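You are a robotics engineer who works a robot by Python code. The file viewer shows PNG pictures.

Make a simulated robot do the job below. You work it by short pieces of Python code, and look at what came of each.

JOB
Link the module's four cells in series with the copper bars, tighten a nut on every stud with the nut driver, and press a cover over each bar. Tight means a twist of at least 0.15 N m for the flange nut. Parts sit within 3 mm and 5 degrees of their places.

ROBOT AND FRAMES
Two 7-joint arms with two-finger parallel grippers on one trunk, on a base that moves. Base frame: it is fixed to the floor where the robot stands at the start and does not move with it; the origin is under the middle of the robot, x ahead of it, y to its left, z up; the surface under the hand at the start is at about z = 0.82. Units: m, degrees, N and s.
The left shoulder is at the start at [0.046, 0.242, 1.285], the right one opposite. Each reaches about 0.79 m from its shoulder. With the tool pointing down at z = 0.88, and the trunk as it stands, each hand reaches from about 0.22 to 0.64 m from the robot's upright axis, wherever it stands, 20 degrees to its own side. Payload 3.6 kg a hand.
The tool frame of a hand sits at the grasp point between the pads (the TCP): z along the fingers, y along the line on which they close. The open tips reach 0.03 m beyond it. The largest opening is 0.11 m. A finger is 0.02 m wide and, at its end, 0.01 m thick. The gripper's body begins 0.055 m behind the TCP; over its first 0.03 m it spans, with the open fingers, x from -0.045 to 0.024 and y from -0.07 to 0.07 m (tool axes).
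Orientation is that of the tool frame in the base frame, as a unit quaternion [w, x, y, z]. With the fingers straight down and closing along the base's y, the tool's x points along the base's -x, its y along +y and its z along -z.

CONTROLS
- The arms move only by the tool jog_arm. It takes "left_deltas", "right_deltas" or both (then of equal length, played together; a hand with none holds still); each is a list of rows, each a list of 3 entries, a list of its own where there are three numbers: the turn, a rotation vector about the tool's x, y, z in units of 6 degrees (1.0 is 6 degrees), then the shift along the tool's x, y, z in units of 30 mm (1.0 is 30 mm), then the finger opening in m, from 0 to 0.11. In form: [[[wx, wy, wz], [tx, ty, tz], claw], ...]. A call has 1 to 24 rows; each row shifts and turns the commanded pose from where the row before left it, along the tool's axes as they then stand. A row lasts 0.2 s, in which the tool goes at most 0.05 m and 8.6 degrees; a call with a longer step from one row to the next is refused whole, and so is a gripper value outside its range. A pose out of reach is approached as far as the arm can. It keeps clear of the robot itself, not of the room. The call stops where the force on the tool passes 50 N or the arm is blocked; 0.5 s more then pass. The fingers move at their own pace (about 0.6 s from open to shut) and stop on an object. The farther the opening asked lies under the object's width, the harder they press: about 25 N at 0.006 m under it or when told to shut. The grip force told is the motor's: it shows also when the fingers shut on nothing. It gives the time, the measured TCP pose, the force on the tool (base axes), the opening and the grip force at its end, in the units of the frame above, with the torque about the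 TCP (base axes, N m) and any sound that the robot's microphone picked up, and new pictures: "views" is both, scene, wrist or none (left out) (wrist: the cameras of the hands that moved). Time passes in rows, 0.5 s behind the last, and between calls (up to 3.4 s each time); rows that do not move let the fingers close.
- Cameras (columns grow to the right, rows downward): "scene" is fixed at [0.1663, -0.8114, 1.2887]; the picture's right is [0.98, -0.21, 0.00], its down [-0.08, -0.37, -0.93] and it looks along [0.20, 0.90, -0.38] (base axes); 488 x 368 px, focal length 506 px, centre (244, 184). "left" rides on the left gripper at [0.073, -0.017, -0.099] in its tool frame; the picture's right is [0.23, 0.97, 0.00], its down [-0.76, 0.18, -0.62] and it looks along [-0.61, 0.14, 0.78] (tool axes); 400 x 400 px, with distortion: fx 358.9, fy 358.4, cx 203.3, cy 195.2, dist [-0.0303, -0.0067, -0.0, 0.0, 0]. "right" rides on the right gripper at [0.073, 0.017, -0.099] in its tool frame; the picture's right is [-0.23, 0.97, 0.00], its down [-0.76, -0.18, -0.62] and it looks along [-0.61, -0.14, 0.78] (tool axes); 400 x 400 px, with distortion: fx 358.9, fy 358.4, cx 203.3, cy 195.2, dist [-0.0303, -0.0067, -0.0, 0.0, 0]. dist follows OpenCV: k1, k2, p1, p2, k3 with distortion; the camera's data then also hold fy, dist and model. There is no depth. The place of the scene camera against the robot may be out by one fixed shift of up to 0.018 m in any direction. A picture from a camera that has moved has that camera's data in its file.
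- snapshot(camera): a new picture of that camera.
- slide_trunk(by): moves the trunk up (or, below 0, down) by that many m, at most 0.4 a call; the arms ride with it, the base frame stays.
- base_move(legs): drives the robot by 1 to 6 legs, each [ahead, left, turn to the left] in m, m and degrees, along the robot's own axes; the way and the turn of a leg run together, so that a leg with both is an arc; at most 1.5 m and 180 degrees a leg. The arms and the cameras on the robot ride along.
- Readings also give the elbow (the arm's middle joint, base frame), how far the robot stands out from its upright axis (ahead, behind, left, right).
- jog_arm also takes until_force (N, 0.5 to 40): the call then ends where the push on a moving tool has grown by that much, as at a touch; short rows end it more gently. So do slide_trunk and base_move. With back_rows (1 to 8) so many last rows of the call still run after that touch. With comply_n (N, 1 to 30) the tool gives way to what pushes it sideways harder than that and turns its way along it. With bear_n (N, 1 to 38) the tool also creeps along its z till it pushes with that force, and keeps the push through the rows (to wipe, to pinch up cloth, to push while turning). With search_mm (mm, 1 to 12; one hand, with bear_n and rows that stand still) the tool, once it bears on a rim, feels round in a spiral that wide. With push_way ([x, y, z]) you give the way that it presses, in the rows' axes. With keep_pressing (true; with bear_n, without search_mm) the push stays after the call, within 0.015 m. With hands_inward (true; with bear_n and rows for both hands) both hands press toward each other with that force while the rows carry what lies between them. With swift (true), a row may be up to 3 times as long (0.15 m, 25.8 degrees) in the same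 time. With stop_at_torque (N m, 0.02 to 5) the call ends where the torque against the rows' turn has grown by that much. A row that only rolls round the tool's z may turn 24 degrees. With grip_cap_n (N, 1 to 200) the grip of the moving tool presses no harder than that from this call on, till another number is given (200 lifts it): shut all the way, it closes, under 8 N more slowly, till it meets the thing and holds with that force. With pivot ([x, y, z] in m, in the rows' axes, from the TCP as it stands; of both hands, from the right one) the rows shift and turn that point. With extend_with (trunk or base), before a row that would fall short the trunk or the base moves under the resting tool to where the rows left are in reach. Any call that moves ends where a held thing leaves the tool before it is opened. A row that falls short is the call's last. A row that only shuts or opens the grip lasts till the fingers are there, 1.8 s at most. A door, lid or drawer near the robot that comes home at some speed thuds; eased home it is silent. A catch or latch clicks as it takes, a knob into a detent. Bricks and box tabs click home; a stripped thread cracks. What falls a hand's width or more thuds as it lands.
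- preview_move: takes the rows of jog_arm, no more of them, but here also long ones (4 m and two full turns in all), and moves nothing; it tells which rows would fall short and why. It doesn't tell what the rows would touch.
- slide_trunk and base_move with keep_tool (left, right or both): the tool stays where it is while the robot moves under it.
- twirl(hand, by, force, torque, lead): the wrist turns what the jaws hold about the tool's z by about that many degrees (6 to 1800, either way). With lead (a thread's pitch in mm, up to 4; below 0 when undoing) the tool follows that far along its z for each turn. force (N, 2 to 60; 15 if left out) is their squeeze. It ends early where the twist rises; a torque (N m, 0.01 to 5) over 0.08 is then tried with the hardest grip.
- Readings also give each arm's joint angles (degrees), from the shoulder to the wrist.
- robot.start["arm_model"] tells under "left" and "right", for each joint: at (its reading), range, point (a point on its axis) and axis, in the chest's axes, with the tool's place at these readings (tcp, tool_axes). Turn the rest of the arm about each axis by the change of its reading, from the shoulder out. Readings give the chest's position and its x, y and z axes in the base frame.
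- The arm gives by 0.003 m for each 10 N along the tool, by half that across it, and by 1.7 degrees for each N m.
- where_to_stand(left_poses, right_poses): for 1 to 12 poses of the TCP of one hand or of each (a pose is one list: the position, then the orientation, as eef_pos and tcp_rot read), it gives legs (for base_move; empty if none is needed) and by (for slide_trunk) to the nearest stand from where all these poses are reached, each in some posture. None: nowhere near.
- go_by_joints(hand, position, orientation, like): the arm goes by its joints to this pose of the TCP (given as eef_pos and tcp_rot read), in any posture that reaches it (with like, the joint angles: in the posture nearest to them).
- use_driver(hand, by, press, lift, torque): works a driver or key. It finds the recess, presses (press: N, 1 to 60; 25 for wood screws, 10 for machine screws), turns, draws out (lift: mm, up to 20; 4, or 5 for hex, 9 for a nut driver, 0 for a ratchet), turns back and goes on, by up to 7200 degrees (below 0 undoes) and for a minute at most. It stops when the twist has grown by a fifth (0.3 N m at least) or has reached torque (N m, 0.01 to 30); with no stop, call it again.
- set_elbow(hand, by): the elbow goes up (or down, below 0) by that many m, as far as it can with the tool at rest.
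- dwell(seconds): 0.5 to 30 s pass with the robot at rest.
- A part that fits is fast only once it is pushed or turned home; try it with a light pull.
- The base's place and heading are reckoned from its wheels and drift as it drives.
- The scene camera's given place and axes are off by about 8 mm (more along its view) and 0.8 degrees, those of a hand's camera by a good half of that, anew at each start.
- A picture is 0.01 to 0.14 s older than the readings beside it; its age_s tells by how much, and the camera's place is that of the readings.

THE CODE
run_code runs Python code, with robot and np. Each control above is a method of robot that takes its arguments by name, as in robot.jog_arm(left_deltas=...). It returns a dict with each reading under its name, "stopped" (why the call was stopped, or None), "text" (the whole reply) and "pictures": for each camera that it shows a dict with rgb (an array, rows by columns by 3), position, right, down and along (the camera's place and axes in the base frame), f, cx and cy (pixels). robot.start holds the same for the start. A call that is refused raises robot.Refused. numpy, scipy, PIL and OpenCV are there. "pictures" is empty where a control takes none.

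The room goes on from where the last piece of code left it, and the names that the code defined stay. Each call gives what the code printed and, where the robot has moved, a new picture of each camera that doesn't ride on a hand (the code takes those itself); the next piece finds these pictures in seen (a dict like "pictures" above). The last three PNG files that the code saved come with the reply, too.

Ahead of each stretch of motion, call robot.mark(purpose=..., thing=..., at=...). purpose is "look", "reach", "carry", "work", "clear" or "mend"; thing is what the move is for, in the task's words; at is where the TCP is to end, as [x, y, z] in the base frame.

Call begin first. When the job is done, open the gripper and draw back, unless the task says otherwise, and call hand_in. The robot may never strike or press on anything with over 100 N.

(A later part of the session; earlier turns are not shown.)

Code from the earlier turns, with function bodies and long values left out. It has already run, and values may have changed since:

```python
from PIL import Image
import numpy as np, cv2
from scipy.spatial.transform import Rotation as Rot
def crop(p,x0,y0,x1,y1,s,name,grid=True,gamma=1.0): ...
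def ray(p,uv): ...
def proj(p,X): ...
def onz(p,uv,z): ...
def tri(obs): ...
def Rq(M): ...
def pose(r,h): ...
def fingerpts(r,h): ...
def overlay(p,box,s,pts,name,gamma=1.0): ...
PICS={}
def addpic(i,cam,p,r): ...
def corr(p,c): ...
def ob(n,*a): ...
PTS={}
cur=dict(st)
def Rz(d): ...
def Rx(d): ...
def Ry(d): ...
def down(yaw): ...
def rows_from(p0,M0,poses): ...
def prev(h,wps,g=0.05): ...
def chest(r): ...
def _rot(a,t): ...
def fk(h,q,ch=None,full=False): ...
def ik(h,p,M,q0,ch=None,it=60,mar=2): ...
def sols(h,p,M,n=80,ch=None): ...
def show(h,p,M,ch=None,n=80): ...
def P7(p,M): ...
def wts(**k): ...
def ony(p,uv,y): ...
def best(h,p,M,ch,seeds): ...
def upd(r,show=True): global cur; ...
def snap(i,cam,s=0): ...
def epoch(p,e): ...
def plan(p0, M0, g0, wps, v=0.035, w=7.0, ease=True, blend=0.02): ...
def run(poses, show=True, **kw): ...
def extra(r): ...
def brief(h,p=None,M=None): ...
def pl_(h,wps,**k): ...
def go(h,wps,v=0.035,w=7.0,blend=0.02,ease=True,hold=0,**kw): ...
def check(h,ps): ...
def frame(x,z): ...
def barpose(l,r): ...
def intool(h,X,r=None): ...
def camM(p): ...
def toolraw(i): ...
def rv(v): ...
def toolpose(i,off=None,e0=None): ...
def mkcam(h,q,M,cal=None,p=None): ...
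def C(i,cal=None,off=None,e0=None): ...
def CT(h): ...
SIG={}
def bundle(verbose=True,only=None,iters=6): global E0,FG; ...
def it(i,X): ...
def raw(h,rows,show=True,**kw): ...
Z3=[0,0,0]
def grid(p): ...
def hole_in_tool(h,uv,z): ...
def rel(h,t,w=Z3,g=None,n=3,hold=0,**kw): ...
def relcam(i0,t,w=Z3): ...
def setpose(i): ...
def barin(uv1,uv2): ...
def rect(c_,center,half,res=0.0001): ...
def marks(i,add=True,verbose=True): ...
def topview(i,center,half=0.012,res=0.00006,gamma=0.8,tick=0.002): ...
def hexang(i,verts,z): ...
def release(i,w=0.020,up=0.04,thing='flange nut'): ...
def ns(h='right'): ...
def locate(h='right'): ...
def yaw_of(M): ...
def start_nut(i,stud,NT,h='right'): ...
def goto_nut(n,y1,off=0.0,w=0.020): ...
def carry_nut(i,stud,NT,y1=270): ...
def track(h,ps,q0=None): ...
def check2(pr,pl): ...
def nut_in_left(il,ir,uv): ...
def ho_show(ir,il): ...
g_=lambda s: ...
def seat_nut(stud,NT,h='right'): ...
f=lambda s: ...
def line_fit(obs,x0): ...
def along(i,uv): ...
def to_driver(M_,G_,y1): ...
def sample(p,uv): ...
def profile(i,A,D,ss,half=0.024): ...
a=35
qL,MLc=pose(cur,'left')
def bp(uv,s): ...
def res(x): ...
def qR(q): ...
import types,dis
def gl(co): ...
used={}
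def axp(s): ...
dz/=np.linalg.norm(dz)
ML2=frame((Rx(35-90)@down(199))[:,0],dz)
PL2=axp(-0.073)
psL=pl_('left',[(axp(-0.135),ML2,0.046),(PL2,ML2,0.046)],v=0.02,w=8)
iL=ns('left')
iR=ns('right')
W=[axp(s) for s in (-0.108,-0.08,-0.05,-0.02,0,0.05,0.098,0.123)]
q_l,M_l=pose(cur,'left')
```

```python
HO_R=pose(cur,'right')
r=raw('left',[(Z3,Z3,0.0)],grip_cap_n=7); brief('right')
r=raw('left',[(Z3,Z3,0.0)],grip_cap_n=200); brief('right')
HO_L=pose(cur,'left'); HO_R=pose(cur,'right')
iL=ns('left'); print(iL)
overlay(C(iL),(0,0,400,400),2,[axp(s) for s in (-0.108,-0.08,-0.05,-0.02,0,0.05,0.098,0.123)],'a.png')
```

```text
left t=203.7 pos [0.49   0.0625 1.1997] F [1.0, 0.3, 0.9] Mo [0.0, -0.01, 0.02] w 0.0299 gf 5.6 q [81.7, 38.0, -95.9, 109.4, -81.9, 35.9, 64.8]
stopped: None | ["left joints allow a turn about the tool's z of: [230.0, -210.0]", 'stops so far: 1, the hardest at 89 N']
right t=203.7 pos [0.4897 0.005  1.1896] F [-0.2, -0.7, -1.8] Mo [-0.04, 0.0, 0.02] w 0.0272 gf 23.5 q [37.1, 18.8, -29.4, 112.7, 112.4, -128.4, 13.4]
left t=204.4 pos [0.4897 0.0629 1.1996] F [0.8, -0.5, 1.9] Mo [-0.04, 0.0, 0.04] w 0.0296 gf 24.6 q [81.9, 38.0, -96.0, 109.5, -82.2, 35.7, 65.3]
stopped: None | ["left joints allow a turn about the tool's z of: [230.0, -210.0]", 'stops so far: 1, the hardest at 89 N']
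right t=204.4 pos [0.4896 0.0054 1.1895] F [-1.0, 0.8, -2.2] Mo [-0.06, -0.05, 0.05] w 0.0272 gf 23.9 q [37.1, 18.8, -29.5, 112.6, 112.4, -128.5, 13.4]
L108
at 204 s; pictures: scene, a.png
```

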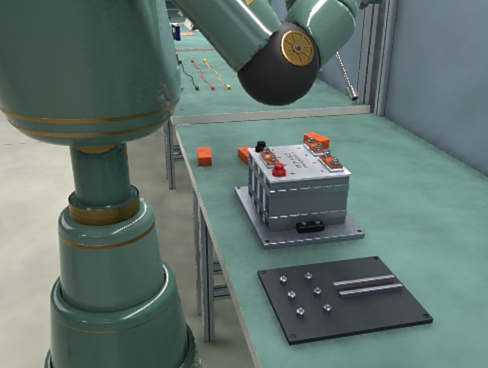

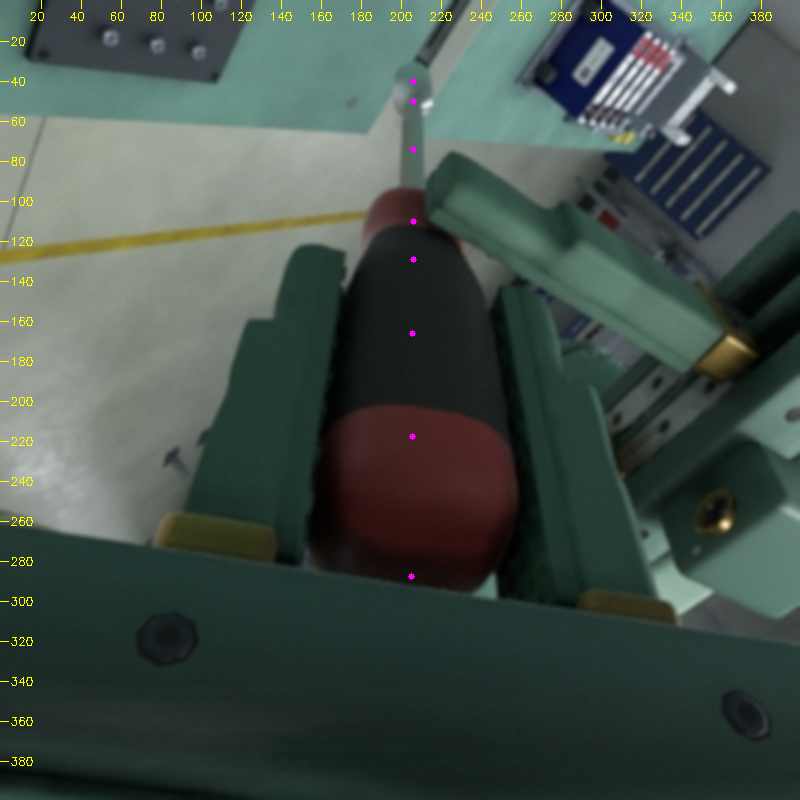

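```python
TIP=np.array([0,0,0.195]); NT=0.954
def stud(n): return np.array([*PTS[n+'t'][:2],NT])
qr_,Mr_=pose(cur,'right'); ql_,Ml_=pose(cur,'left')
MV=Rx(30)@down(90); PV=np.array([0.437,-0.11,1.035])
back=qr_-Mr_[:,2]*0.045
psR=[(qr_,Mr_,0.05)]*2+plan(qr_,Mr_,0.05,[(back,Mr_,0.05),(back+[-0.02,-0.09,-0.02],Mr_,0.07),(PV,MV,0.095)],v=0.025,w=6,blend=0.02)
MW=down(199); PW=stud('B1')+[0,0,0.015]-MW@TIP
psL=[(ql_,Ml_,0.0)]*5+plan(ql_,Ml_,0.0,[(PW+[0,0,0.02],MW,0.0),(PW,MW,0.0)],v=0.02,w=6.5)
print(len(psR),len(psL),track('right',psR),track('left',psL)); check2(psR,psL)
def segd(p,a_,b_):
    t_=np.clip((p-a_)@(b_-a_)/((b_-a_)@(b_-a_)),0,1); return np.linalg.norm(p-a_-t_*(b_-a_))
def clr(psR,psL):
    n=max(len(psR),len(psL)); o=[]
    for x,y in zip(psR+[psR[-1]]*(n-len(psR)),psL+[psL[-1]]*(n-len(psL))):
        a_,b_=y[0]+y[1]@np.array([0,0,-0.035]),y[0]+y[1]@TIP
        P=[x[0]+x[1]@np.array([u,v*(x[2]/2+e),w]) for u in(-0.01,0.01) for v in(-1,1) for e in(0,0.012) for w in(0.03,0,-0.03,-0.055)]+[x[0]+x[1]@np.array([u,v,w]) for u in(-0.045,0.024,0.09) for v in(-0.07,0,0.07) for w in(-0.055,-0.1) if not(u>0.05 and w>-0.08)]
        o.append((round(min(segd(p_,a_,b_) for p_ in P),3),round(float(b_[2]),3)))
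    return o
print(clr(psR,psL))
```

```text
17 16 (array([   6.,   20.,   -8.,  113.,   97., -128.,  -19.]), 'maxstep', 5, 'margin', 25, 'err', 0) (array([ 105.,   -8., -117.,   77.,  -91.,   78.,   74.]), 'maxstep', 6, 'margin', 15, 'err', 0)
every row is in reach
[(np.float64(0.025), 1.087), (np.float64(0.025), 1.087), (np.float64(0.026), 1.087), (np.float64(0.037), 1.087), (np.float64(0.049), 1.087), (np.float64(0.058), 1.077), (np.float64(0.071), 1.06), (np.float64(0.084), 1.044), (np.float64(0.089), 1.03), (np.float64(0.083), 1.017), (np.float64(0.076), 1.007), (np.float64(0.072), 0.999), (np.float64(0.071), 0.993), (np.float64(0.075), 0.987), (np.float64(0.075), 0.976), (np.float64(0.076), 0.969), (np.float64(0.076), 0.969)]
at 204 s; pictures: scene
```

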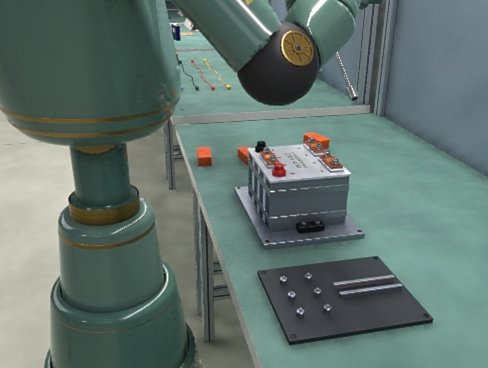

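```python
robot.mark(purpose='carry',thing='nut driver',at=PW.tolist())
r=run({'right':psR,'left':psL})
iL=ns('left'); iR=ns('right'); print(iL,iR); snap('S11','scene')
q_l,M_l=pose(cur,'left'); W=[q_l+M_l@TIP,q_l+M_l@(TIP-[0,0,0.025])]+[stud(n) for n in('A1','A2','B1','B2','C1','C2')]
overlay(C(iL),(0,0,400,400),2,W,'a.png'); overlay(C(iR),(0,0,400,400),2,W,'b.png')
```

```text
right t=209.2 pos [ 0.4369 -0.1095  1.035 ] F [0.1, -0.1, -0.2] Mo [0.01, -0.03, 0.0] w 0.0942 gf 0.1 q [5.1, 19.2, -8.1, 113.7, 96.3, -127.5, -18.6] err mm [-0.1  0.5  0. ] deg [ 0.25 -0.05 -0.77]
left t=209.2 pos [ 0.5056 -0.0102  1.1641] F [-0.4, 0.6, 0.1] Mo [0.01, 0.02, 0.01] w 0.0296 gf 24.4 q [105.0, -7.8, -117.1, 76.9, -90.5, 78.0, 73.6] err mm [0.6 0.8 0.1] deg [0. 0. 0.]
stopped: None | ["left joints allow a turn about the tool's z of: [240.0, -100.0]", "right joints allow a turn about the tool's z of: [190.0, -160.0]", 'stops so far: 1, the hardest at 89 N']
L109 R110
at 209 s; pictures: scene, a.png, b.png
```

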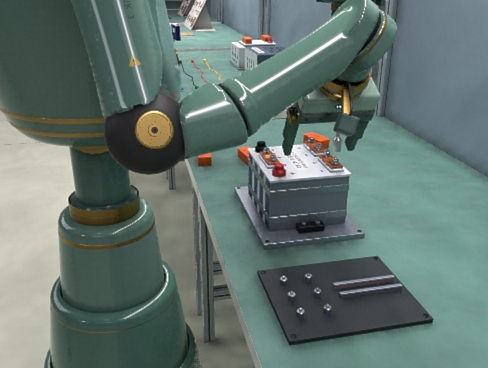

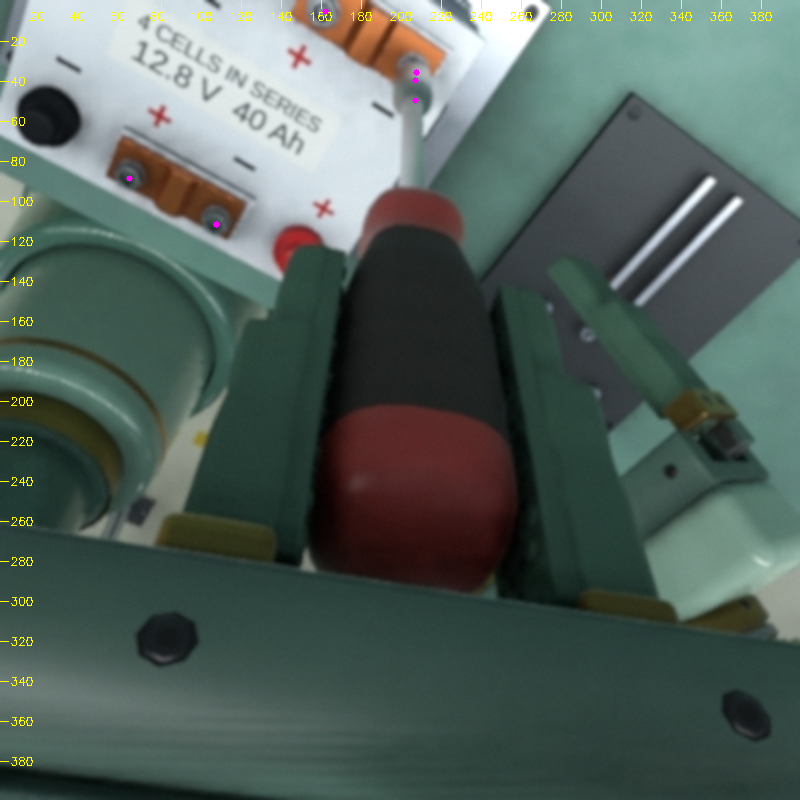

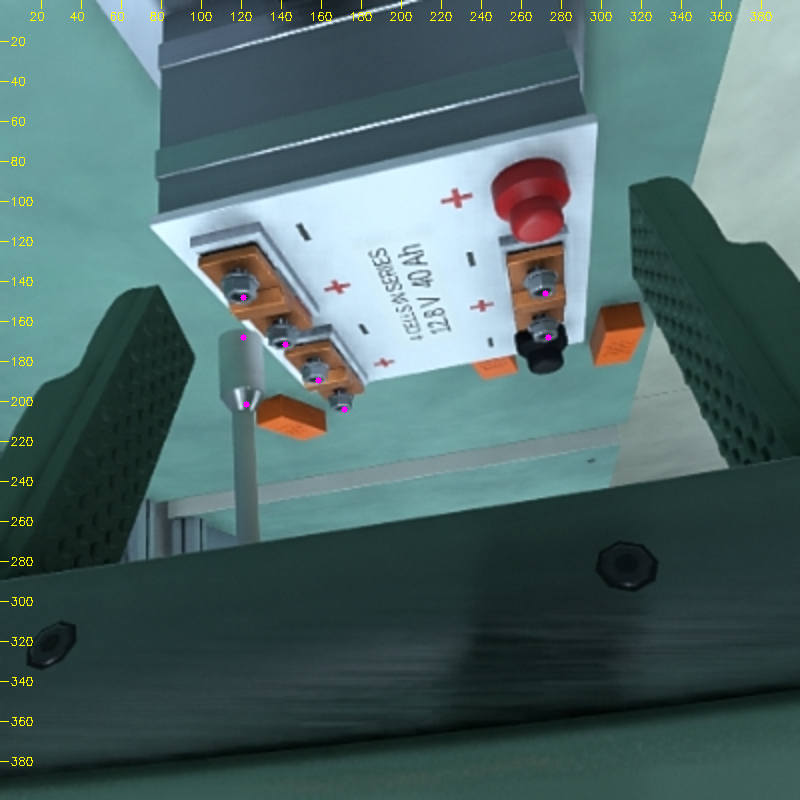

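```python
m1=marks(iR,verbose=False); m2=marks(iL,verbose=False); print(len(m1),len(m2)); bundle(False,iters=2)
q_l,M_l=toolpose(iL); print(q_l, pose(cur,'left')[0])
ang_=np.radians(np.arange(0,360,30)); ring=lambda c_,r_:[c_+r_*np.array([np.cos(t),np.sin(t),0]) for t in ang_]
tipw=q_l+M_l@TIP
W=[tipw]+ring(tipw,0.0069)+ring(tipw+[0,0,0.022],0.0069)+[stud(n) for n in('A1','A2','B1','B2','C1','C2')]
overlay(C(iR),(95,120,185,210),10,W,'a.png'); overlay(C(iL),(175,10,240,75),12,W,'b.png'); crop(PICS[iL][1],175,10,240,75,12,'c.png')
```

```text
7 4
[ 0.5061 -0.0103  1.1646] [ 0.5056 -0.0102  1.1641]
at 209 s; pictures: a.png, b.png, c.png
```

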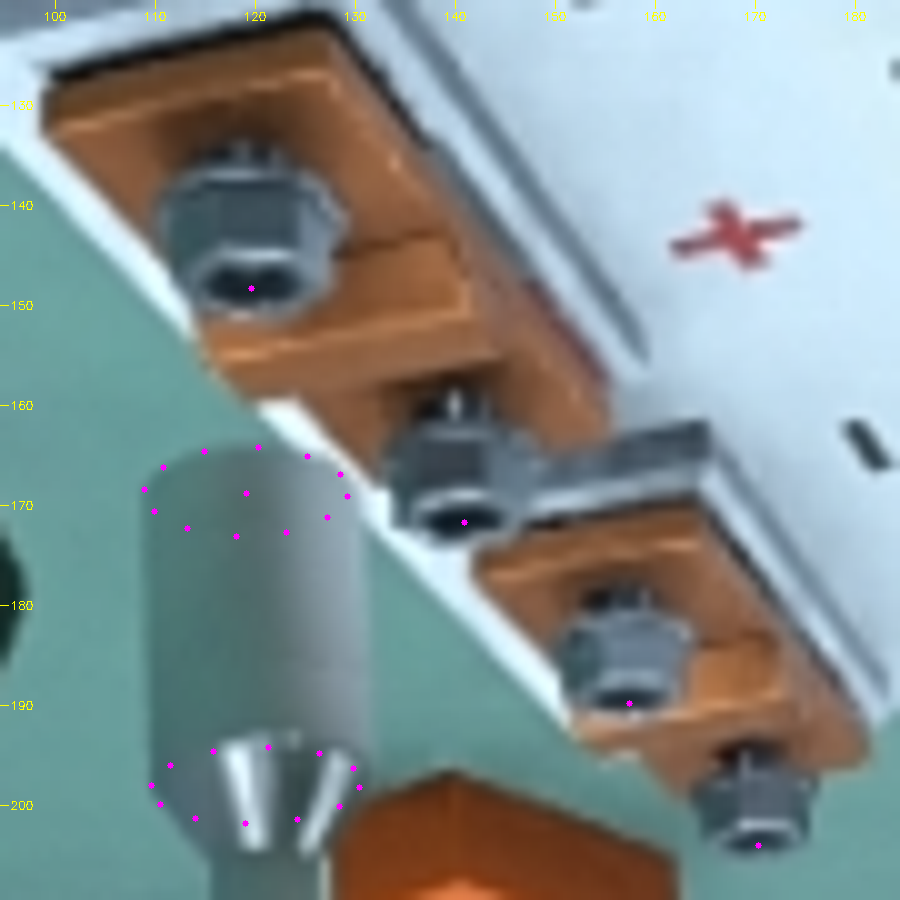

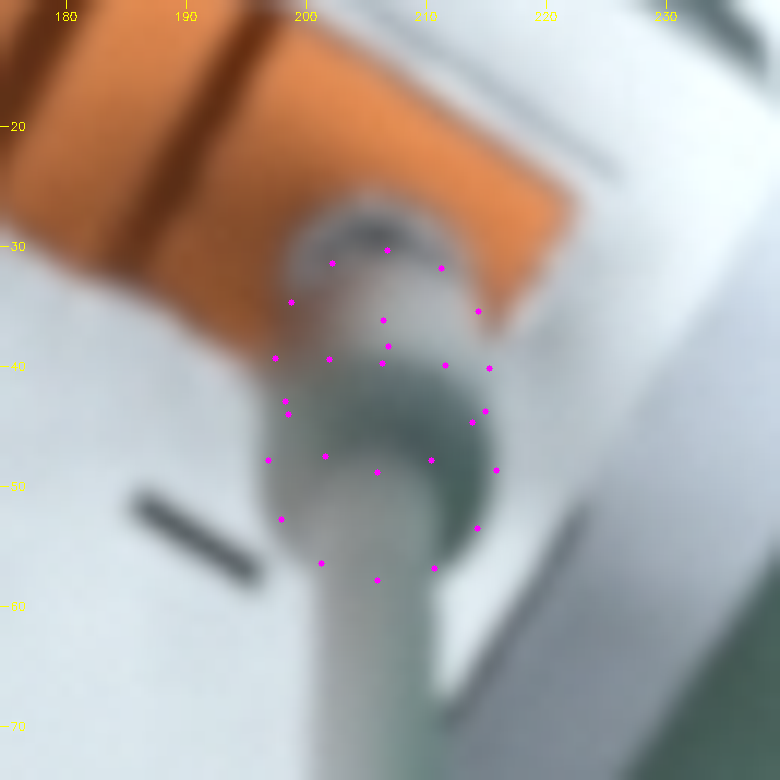

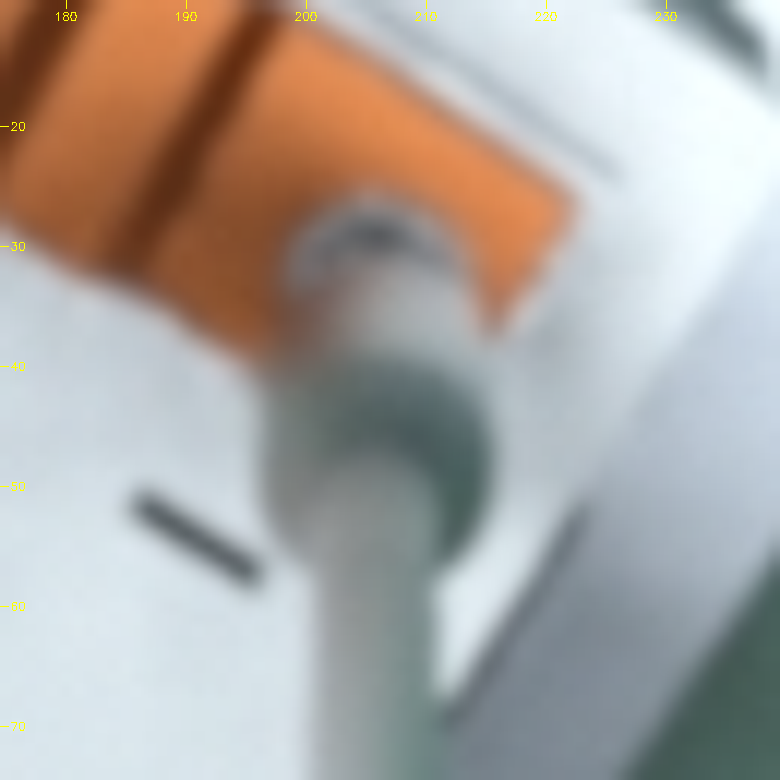

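```python
TIP=np.array([0.0003,0.0,0.1953])
dlt=stud('B1')+[0,0,0.006]-(q_l+M_l@TIP); print(dlt)
q_,M_=pose(cur,'left')
robot.mark(purpose='work',thing='flange nut',at=(q_+dlt-[0,0,0.011]).tolist())
r=go('left',[(q_+dlt,MW,0.0)],v=0.01)
r=upd(robot.use_driver(hand='left',by=2700,press=10,lift=9,torque=0.3),False); brief('left'); extra(r)
iL=ns('left'); iR=ns('right'); print(iL,iR)
crop(PICS[iR][1],95,120,185,210,9,'a.png'); crop(PICS[iL][1],0,0,400,400,2,'b.png')
```

```text
[-0.0015 -0.0009 -0.0093]
left t=210.1 pos [ 0.5039 -0.0119  1.1556] F [1.0, 0.0, 0.3] Mo [-0.01, 0.02, -0.02] w 0.0296 gf 24.4 q [103.9, -8.3, -117.6, 76.8, -91.1, 77.0, 74.6] err mm [-0.2 -0.8  0.8] deg [0. 0. 0.]
stopped: None | ["left joints allow a turn about the tool's z of: [240.0, -90.0]", 'stops so far: 1, the hardest at 89 N']
left t=272.8 pos [ 0.4994 -0.005   1.1502] F [-0.6, 0.5, 0.1] Mo [0.04, -0.01, -0.01] w 0.0296 gf 24.3 q [102.4, -6.6, -116.8, 77.7, -91.6, 77.4, -1.3]
stopped: the bit has found no recess | ['stops so far: 1, the hardest at 89 N', 'turned: 0.0', 'stopped: the bit has found no recess']
L111 R112
at 273 s; pictures: scene, a.png, b.png
```

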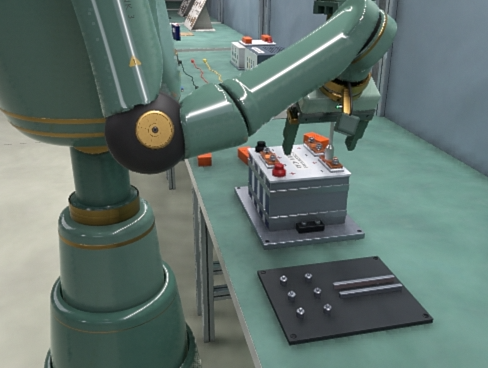

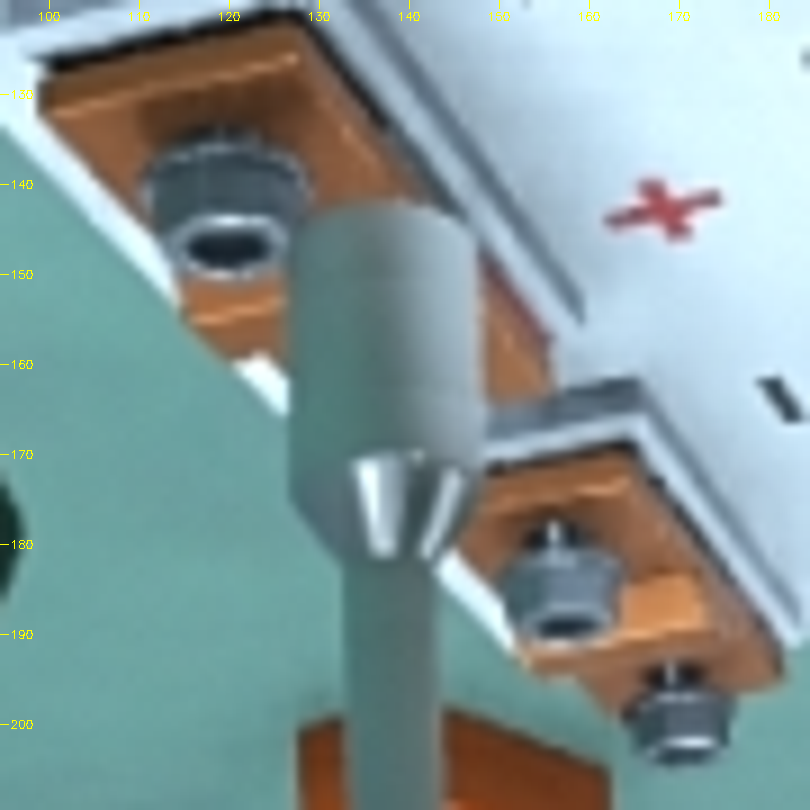

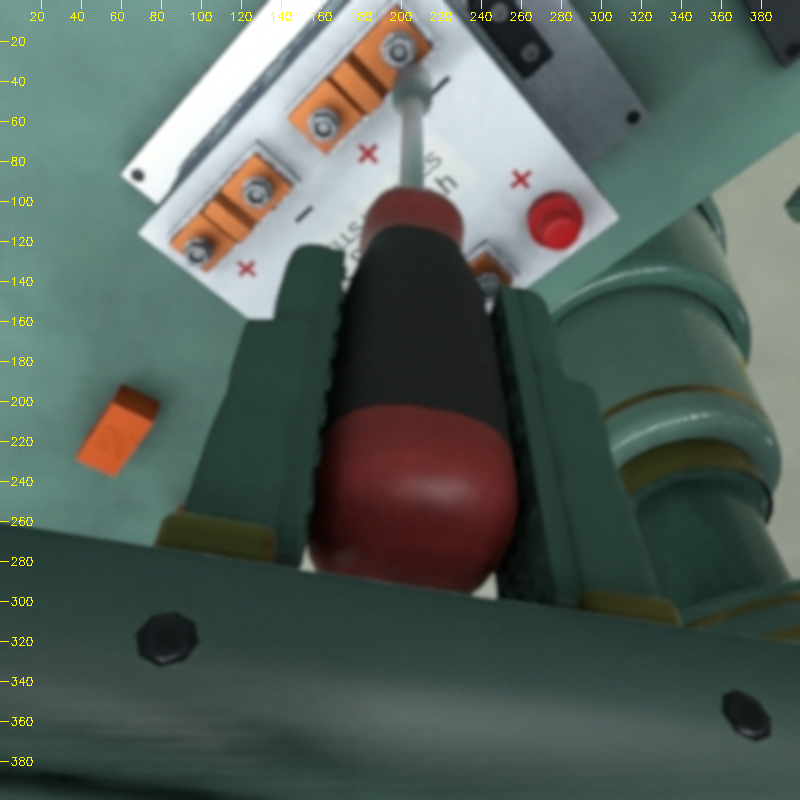

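```python
print(r['text'])
m1=marks(iR,verbose=False); m2=marks(iL,verbose=False); print(len(m1),len(m2)); bundle(False,iters=2)
q_l,M_l=toolpose(iL); print(q_l,yaw_of(M_l),M_l[:,2],'tip',q_l+M_l@TIP,'nut',stud('B1'))
tipw=q_l+M_l@TIP
W=ring(tipw,0.0069)+[stud(n) for n in('A1','A2','B1','B2','C1','C2')]
overlay(C(iR),(95,115,165,185),12,W,'a.png'); overlay(C('R110'),(95,115,165,185),12,[stud('B1'),stud('B2')],'b.png'); overlay(C(iL),(140,0,240,100),8,W,'c.png')
```

```text
t: 272.8
left_eef_pos: [0.4994, -0.005, 1.1502]
left_tcp_rot: [0.012, 0.882, -0.472, -0.011]
left_wrist_force: [-0.6, 0.5, 0.1]
left_mean force: [-0.04, 0.11, 2.86]
left_moment: [0.04, -0.01, -0.01]
left_grip_width: 0.0296
left_finger_force: 24.3
left_joint angles: [102.4, -6.6, -116.8, 77.7, -91.6, 77.4, -1.3]
left_elbow: [0.4217, 0.2514, 1.4501]
right_eef_pos: [0.4369, -0.1097, 1.0352]
right_tcp_rot: [0.186, -0.678, 0.687, 0.183]
right_wrist_force: [0.4, -0.1, -0.8]
right_mean force: [0.07, -0.01, 0.03]
right_moment: [0.01, 0.01, 0.01]
right_grip_width: 0.0942
right_finger_force: 0.1
right_joint angles: [5.1, 19.2, -8.1, 113.7, 96.3, -127.5, -18.6]
right_elbow: [0.1669, -0.2714, 1.1107]
trunk travel left (down, up): [-0.517, 0.246]
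robot x, y, heading: [0.0879, 0.0708, -0.3]
stands out: [0.494, 0.322, 0.301, 0.405]
chest position: [0.098, 0.0695, 1.4034]
chest axes: [[0.9997, 0.002, -0.0228], [-0.002, 1.0, 0.0002], [0.0228, -0.0002, 0.9997]]
stops so far: 1, the hardest at 89 N
turned: 0.0
stopped: the bit has found no recess
7 3
[ 0.4996 -0.0063  1.1496] 123.76375457846363 [-0.0295 -0.0101 -0.9995] tip [ 0.494  -0.0085  0.9544] nut [ 0.505 -0.011  0.954]
at 273 s; pictures: a.png, b.png, c.png
```

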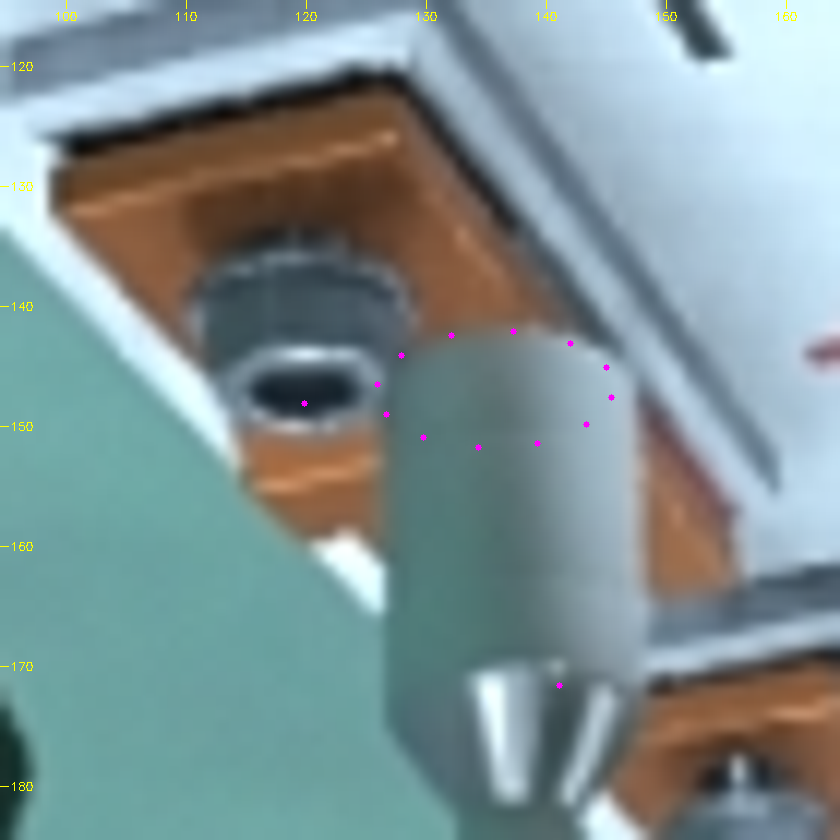

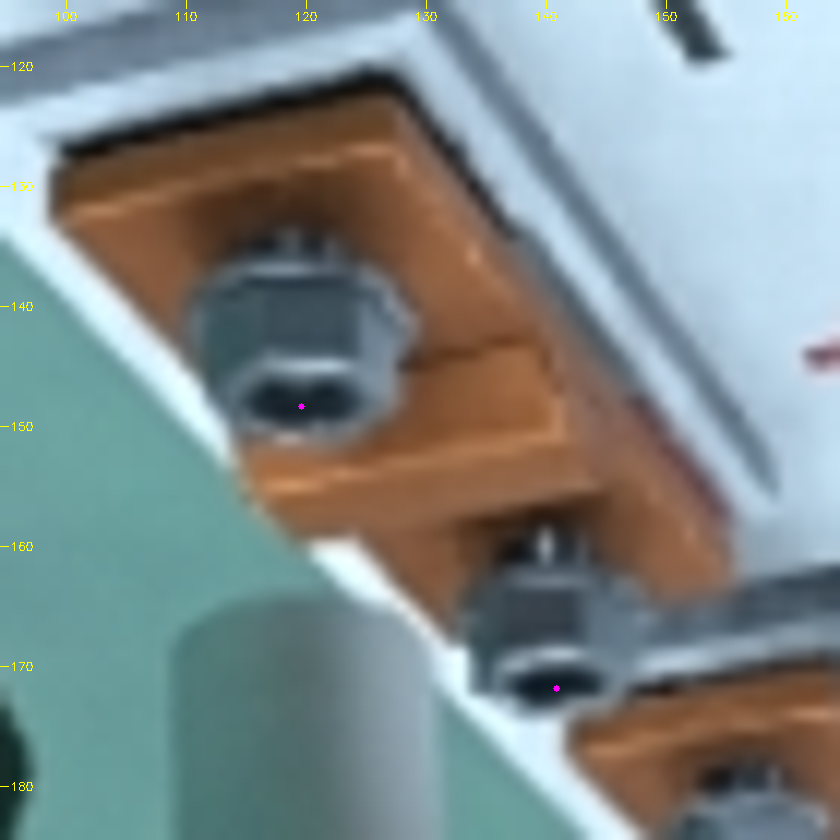

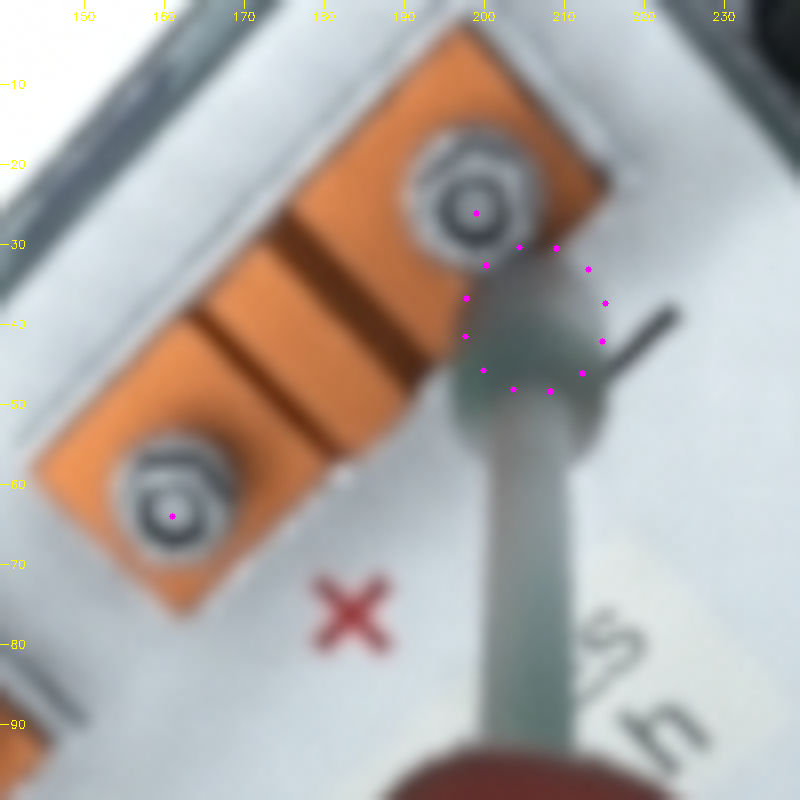

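```python
def hexpts(n,ph,z0,z1,R=0.00577):
    c_=np.array([*PTS[n+'t'][:2],0]); o=[]
    for k in range(6):
        t=np.radians(ph+60*k); e=np.array([np.cos(t),np.sin(t),0])*R
        o.append((c_+e+[0,0,z0],c_+e+[0,0,z1]))
    return o
def drawhex(i,n,phs,z0,z1,half=14,s=14,gamma=1.0):
    c=C(i); u,v=np.round(proj(c,np.array([*PTS[n+'t'][:2],(z0+z1)/2]))).astype(int); box=(u-half,v-half,u+half,v+half); ims=[]
    for ph in phs:
        a_=crop(PICS[i][1],*box,s,'t.png',grid=False,gamma=gamma)
        if ph is not None:
            f=lambda X:tuple(int(x) for x in (proj(c,X)-box[:2]+0.5)*s)
            H=hexpts(n,ph,z0,z1)
            for k in range(6):
                cv2.line(a_,f(H[k][0]),f(H[k][1]),(255,0,255),1); cv2.line(a_,f(H[k][1]),f(H[(k+1)%6][1]),(255,255,0),1)
            cv2.putText(a_,str(ph),(5,20),0,0.6,(0,255,0),2)
        ims.append(a_)
    return np.hstack(ims)
Image.fromarray(np.vstack([drawhex(i,'B1',[None,0,15,30,45],0.949,0.9528,s=10,gamma=0.8) for i in ('R112','L111')]+[drawhex(i,'B2',[None,0,15,30,45],0.9495,0.9533,s=10,gamma=0.8) for i in ('R110','L111')])).save('a.png')
```

```text
at 273 s; pictures: t.png, a.png
```

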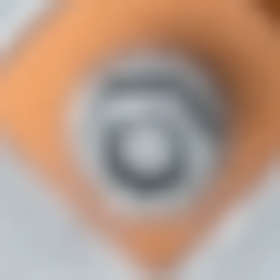

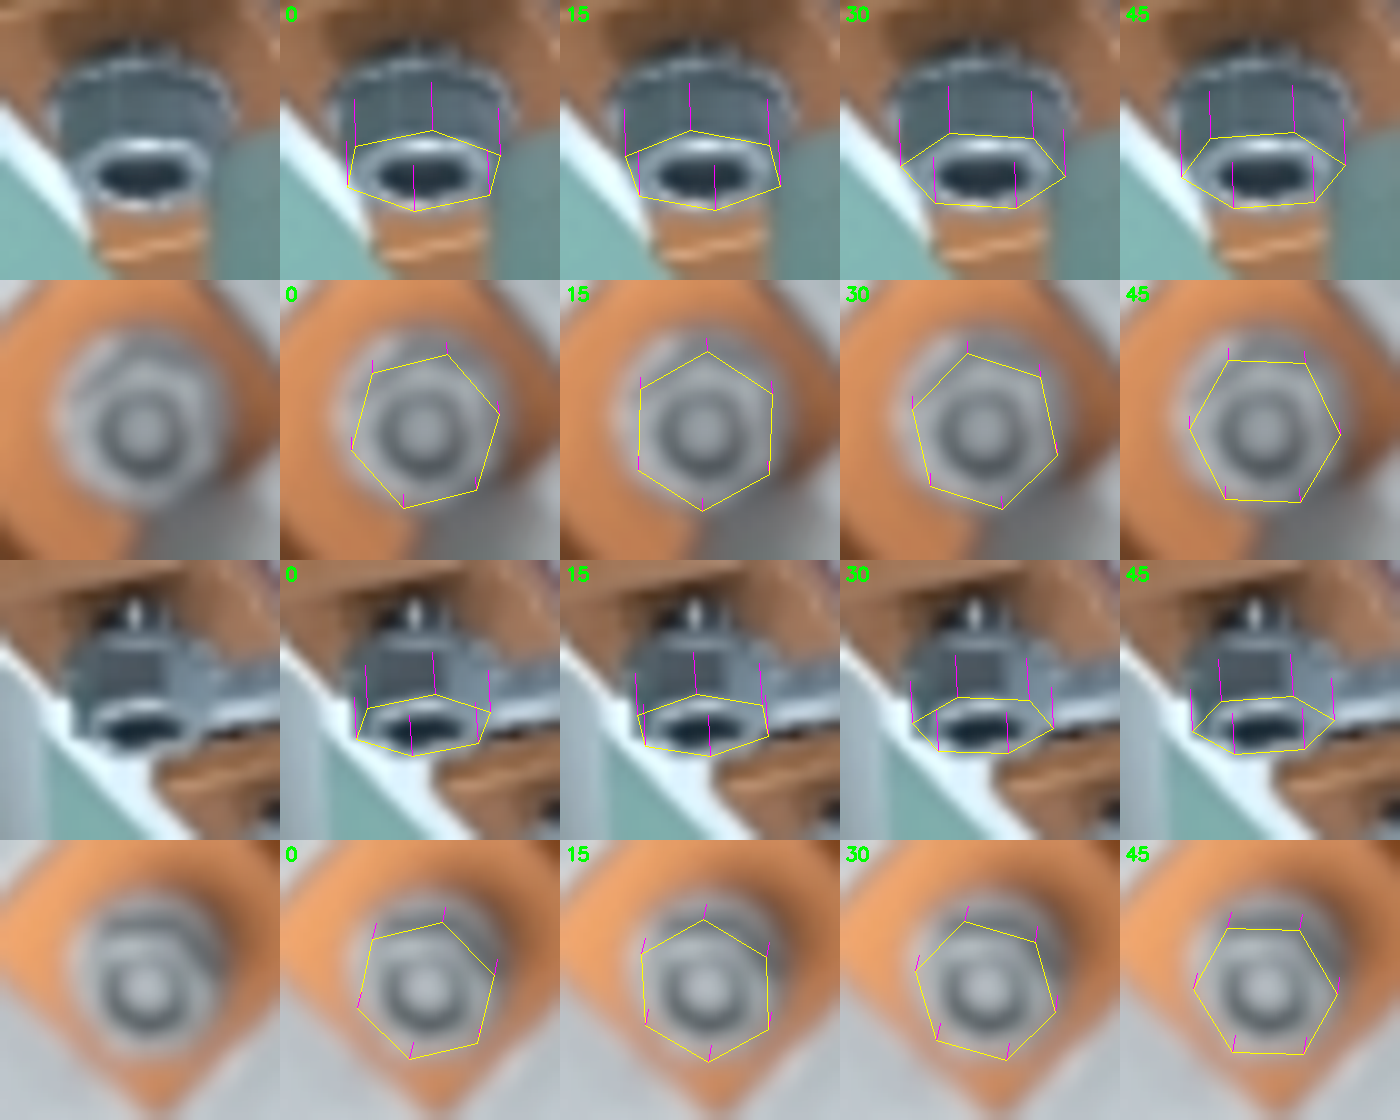

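```python
def tip_est(show=True,n=None):
    iL=ns('left'); iR=ns('right'); m2=marks(iL,verbose=False); m1=marks(iR,verbose=False); bundle(False,iters=2)
    q_l,M_l=toolpose(iL); q_,M_=pose(cur,'left'); tw=q_l+M_l@TIP
    print(iL,iR,len(m2),len(m1),'tip(vis)',np.round(tw,4),'tip(fk)',np.round(q_+M_@TIP,4),'yaw',round(yaw_of(M_),1),'z',np.round(M_[:,2],4), '' if n is None else f'err mm {np.round((tw-stud(n))*1000,1)}')
    if show:
        W=ring(tw,0.0071)+ring(tw-M_l[:,2]*0.022,0.0071)+[stud(k) for k in('A1','A2','B1','B2','C1','C2')]
        u,v=np.round(proj(C(iR),tw)).astype(int)
        overlay(C(iR),(u-28,v-22,u+28,v+40),9,W,'t.png'); A=np.array(Image.open('t.png'))
        overlay(C(iL),(175,3,237,65),9,W,'t.png'); B=np.array(Image.open('t.png'))
        import os; os.remove('t.png'); Image.fromarray(np.hstack([A,B])).save('a.png')
    return iL,iR,tw
q_,M_=pose(cur,'left'); M1=down(262); P1=stud('B1')+[0,0,0.004]-M1@TIP
robot.mark(purpose='mend',thing='flange nut',at=P1.tolist())
y0=yaw_of(M_)
ps=[(q_+[0,0,0.005],M_,0.0)]+plan(q_+[0,0,0.005],M_,0.0,[(P1,M1,0.0)],w=20)
r=run({'left':ps},swift=True)
iL,iR,tw=tip_est(n='B1')
```

```text
left t=275.3 pos [ 0.5059 -0.0136  1.1532] F [0.1, -0.4, -1.4] Mo [0.03, 0.02, 0.01] w 0.0296 gf 24.3 q [101.5, -7.6, -115.3, 75.9, -94.9, 79.4, 137.1] err mm [ 0.9 -2.3 -0.1] deg [-0.16  0.01  0.3 ]
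stopped: None | ["left joints allow a turn about the tool's z of: [310.0, -30.0]", 'stops so far: 1, the hardest at 89 N']
L113 R114 2 7 tip(vis) [ 0.5058 -0.0128  0.9575] tip(fk) [ 0.5059 -0.0139  0.9579] yaw -97.7 z [-0.0002 -0.0028 -1.    ] err mm [ 0.8 -1.8  3.5]
at 275 s; pictures: scene, a.png
```

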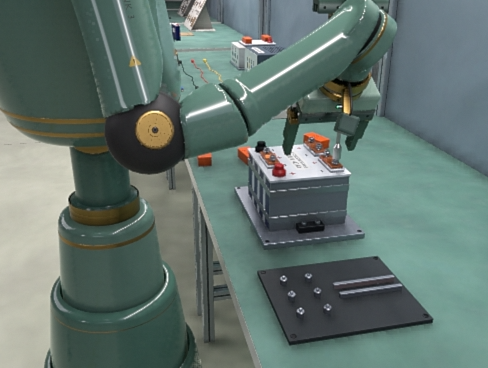

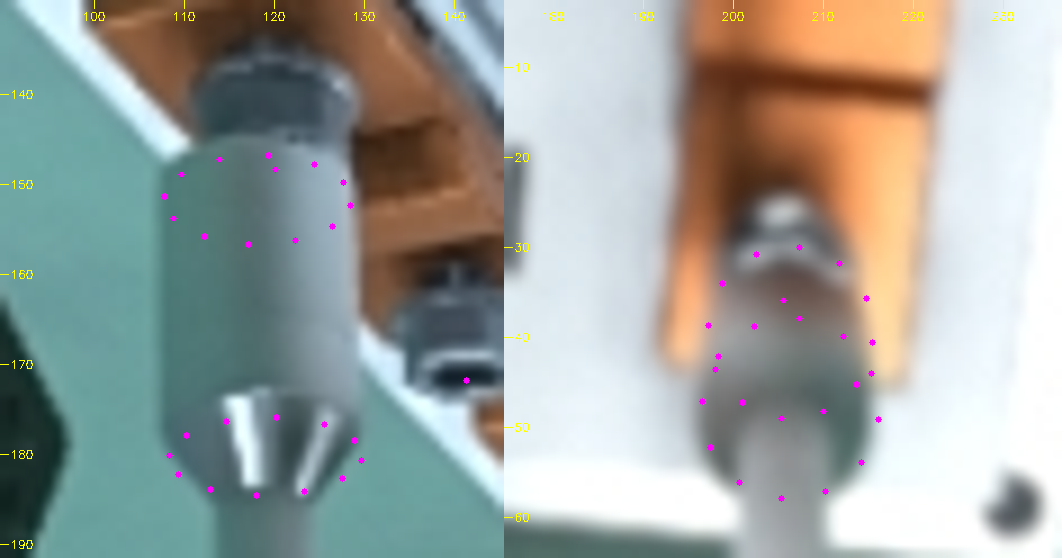

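```python
iL,iR,tw=tip_est(n='B1')
crop(PICS[iR][1],95,120,150,200,10,'b.png'); crop(PICS[iL][1],100,0,300,100,5,'c.png')
print(SIG)
```

```text
L115 R116 2 7 tip(vis) [ 0.5057 -0.0129  0.9575] tip(fk) [ 0.5059 -0.0139  0.9579] yaw -97.7 z [-0.0002 -0.0028 -1.    ] err mm [ 0.7 -1.8  3.5]
{}
at 275 s; pictures: a.png, b.png, c.png
```

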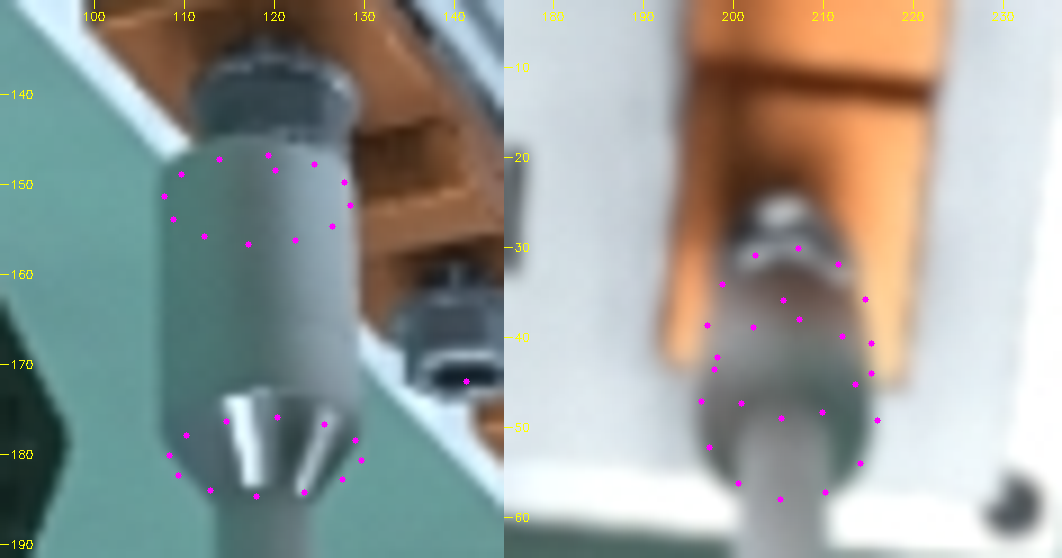

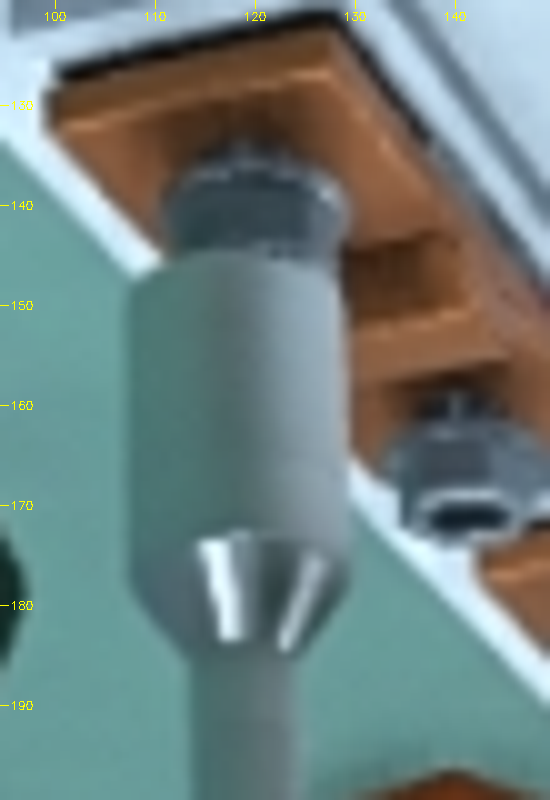

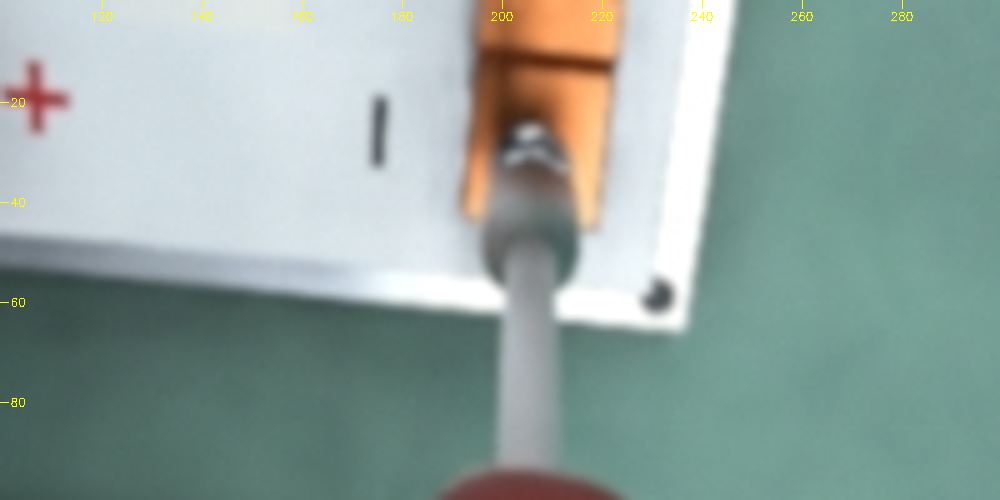

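```python
TIP=np.array([0.0,-0.0003,0.196])
def tip_est(n,zf=0.9482,show=True):
    iL=ns('left'); iR=ns('right'); m2=marks(iL,verbose=False); m1=marks(iR,verbose=False); bundle(False,iters=2)
    q_l,M_l=toolpose(iL); q_,M_=pose(cur,'left'); tw=q_l+M_l@TIP
    print(iL,iR,len(m2),len(m1),'tip(vis)',np.round(tw,4),'tip(fk)',np.round(q_+M_@TIP,4),'yaw',round(yaw_of(M_)%360,1),'z',np.round(M_[:,2],4), f'err mm {np.round((tw-stud(n))*1000,1)}')
    if show:
        W=ring(tw,0.0072)+ring(tw-M_l[:,2]*0.0215,0.0072); F=ring(np.array([*stud(n)[:2],zf]),0.0066)
        u,v=np.round(proj(C(iR),tw)).astype(int); ims=[]
        for i,box in ((iR,(u-28,v-22,u+28,v+40)),(iL,(175,3,237,65))):
            A=crop(PICS[i][1],*box,9,'a.png')
            for S,col in((W,(255,0,255)),(F,(0,255,0))):
                for X in S: cv2.circle(A,tuple(int(x) for x in (proj(C(i),X)-box[:2]+0.5)*9),2,col,-1)
            ims.append(A)
        Image.fromarray(np.hstack(ims)).save('a.png')
    return iL,iR,tw
def wrel(h,dw,n=2,**kw):
    q_,M_=pose(cur,h); return rel(h,M_.T@np.array(dw),n=n,**kw)
r=wrel('left',[-0.0005,0.0023,-0.0005])
iL,iR,tw=tip_est('B1')
```

```text
left t=275.9 pos [ 0.5053 -0.0108  1.1508] F [-0.2, -0.3, -0.9] Mo [-0.01, 0.03, -0.02] w 0.0296 gf 24.5 q [101.5, -7.2, -115.4, 76.5, -95.0, 79.2, 137.2]
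stopped: None | ["left joints allow a turn about the tool's z of: [310.0, -30.0]", 'stops so far: 1, the hardest at 89 N']
L117 R118 2 7 tip(vis) [ 0.5047 -0.0111  0.9551] tip(fk) [ 0.5045 -0.0107  0.9548] yaw 262.0 z [-0.0028  0.0002 -1.    ] err mm [-0.4 -0.1  1.1]
at 276 s; pictures: scene, a.png
```

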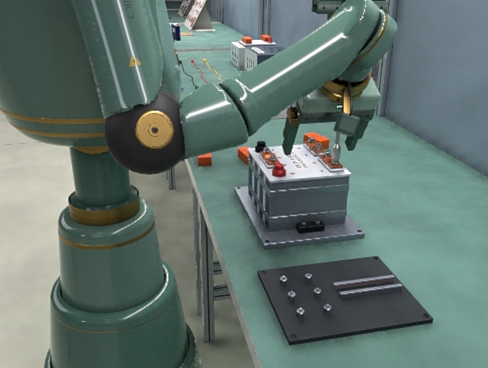

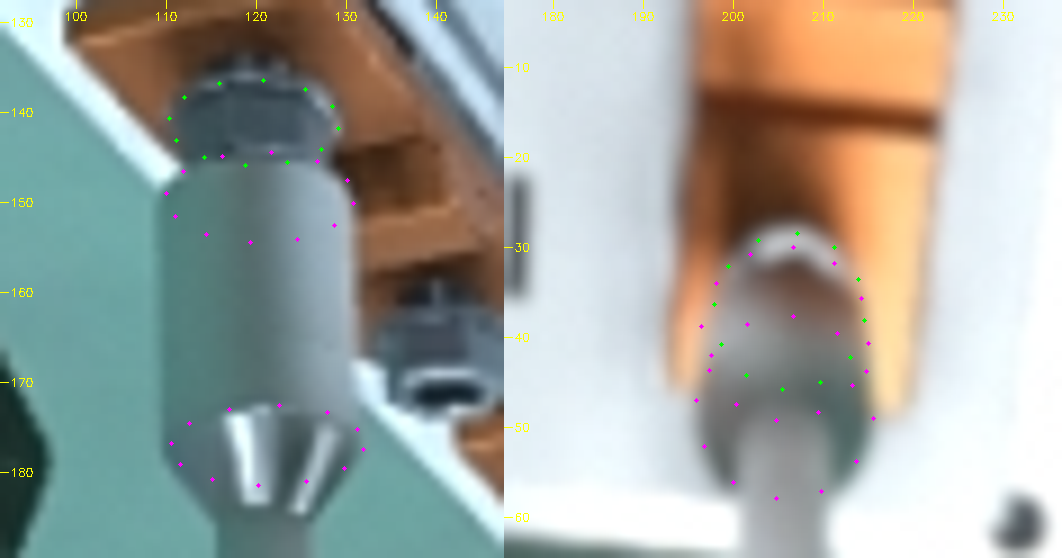

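```python
robot.mark(purpose='work',thing='flange nut',at=(pose(cur,'left')[0]-[0,0,0.011]).tolist())
r=raw('left',[(Z3,Z3,0.0)]*6,bear_n=3)
print(cur['left_mean force'])
iL,iR,tw=tip_est('B1')
```

```text
left t=277.3 pos [ 0.5043 -0.01    1.1492] F [-0.6, 0.2, 2.5] Mo [0.04, 0.07, 0.01] w 0.0296 gf 24.2 q [101.3, -7.3, -115.5, 76.4, -95.0, 79.1, 137.2]
stopped: None | ["left joints allow a turn about the tool's z of: [310.0, -30.0]", 'stops so far: 1, the hardest at 89 N']
[-0.05, 0.17, 0.85]
L119 R120 2 7 tip(vis) [ 0.5038 -0.0104  0.9533] tip(fk) [ 0.5032 -0.0102  0.9532] yaw 262.0 z [-0.0043 -0.0011 -1.    ] err mm [-1.3  0.6 -0.7]
at 277 s; pictures: scene, a.png
```

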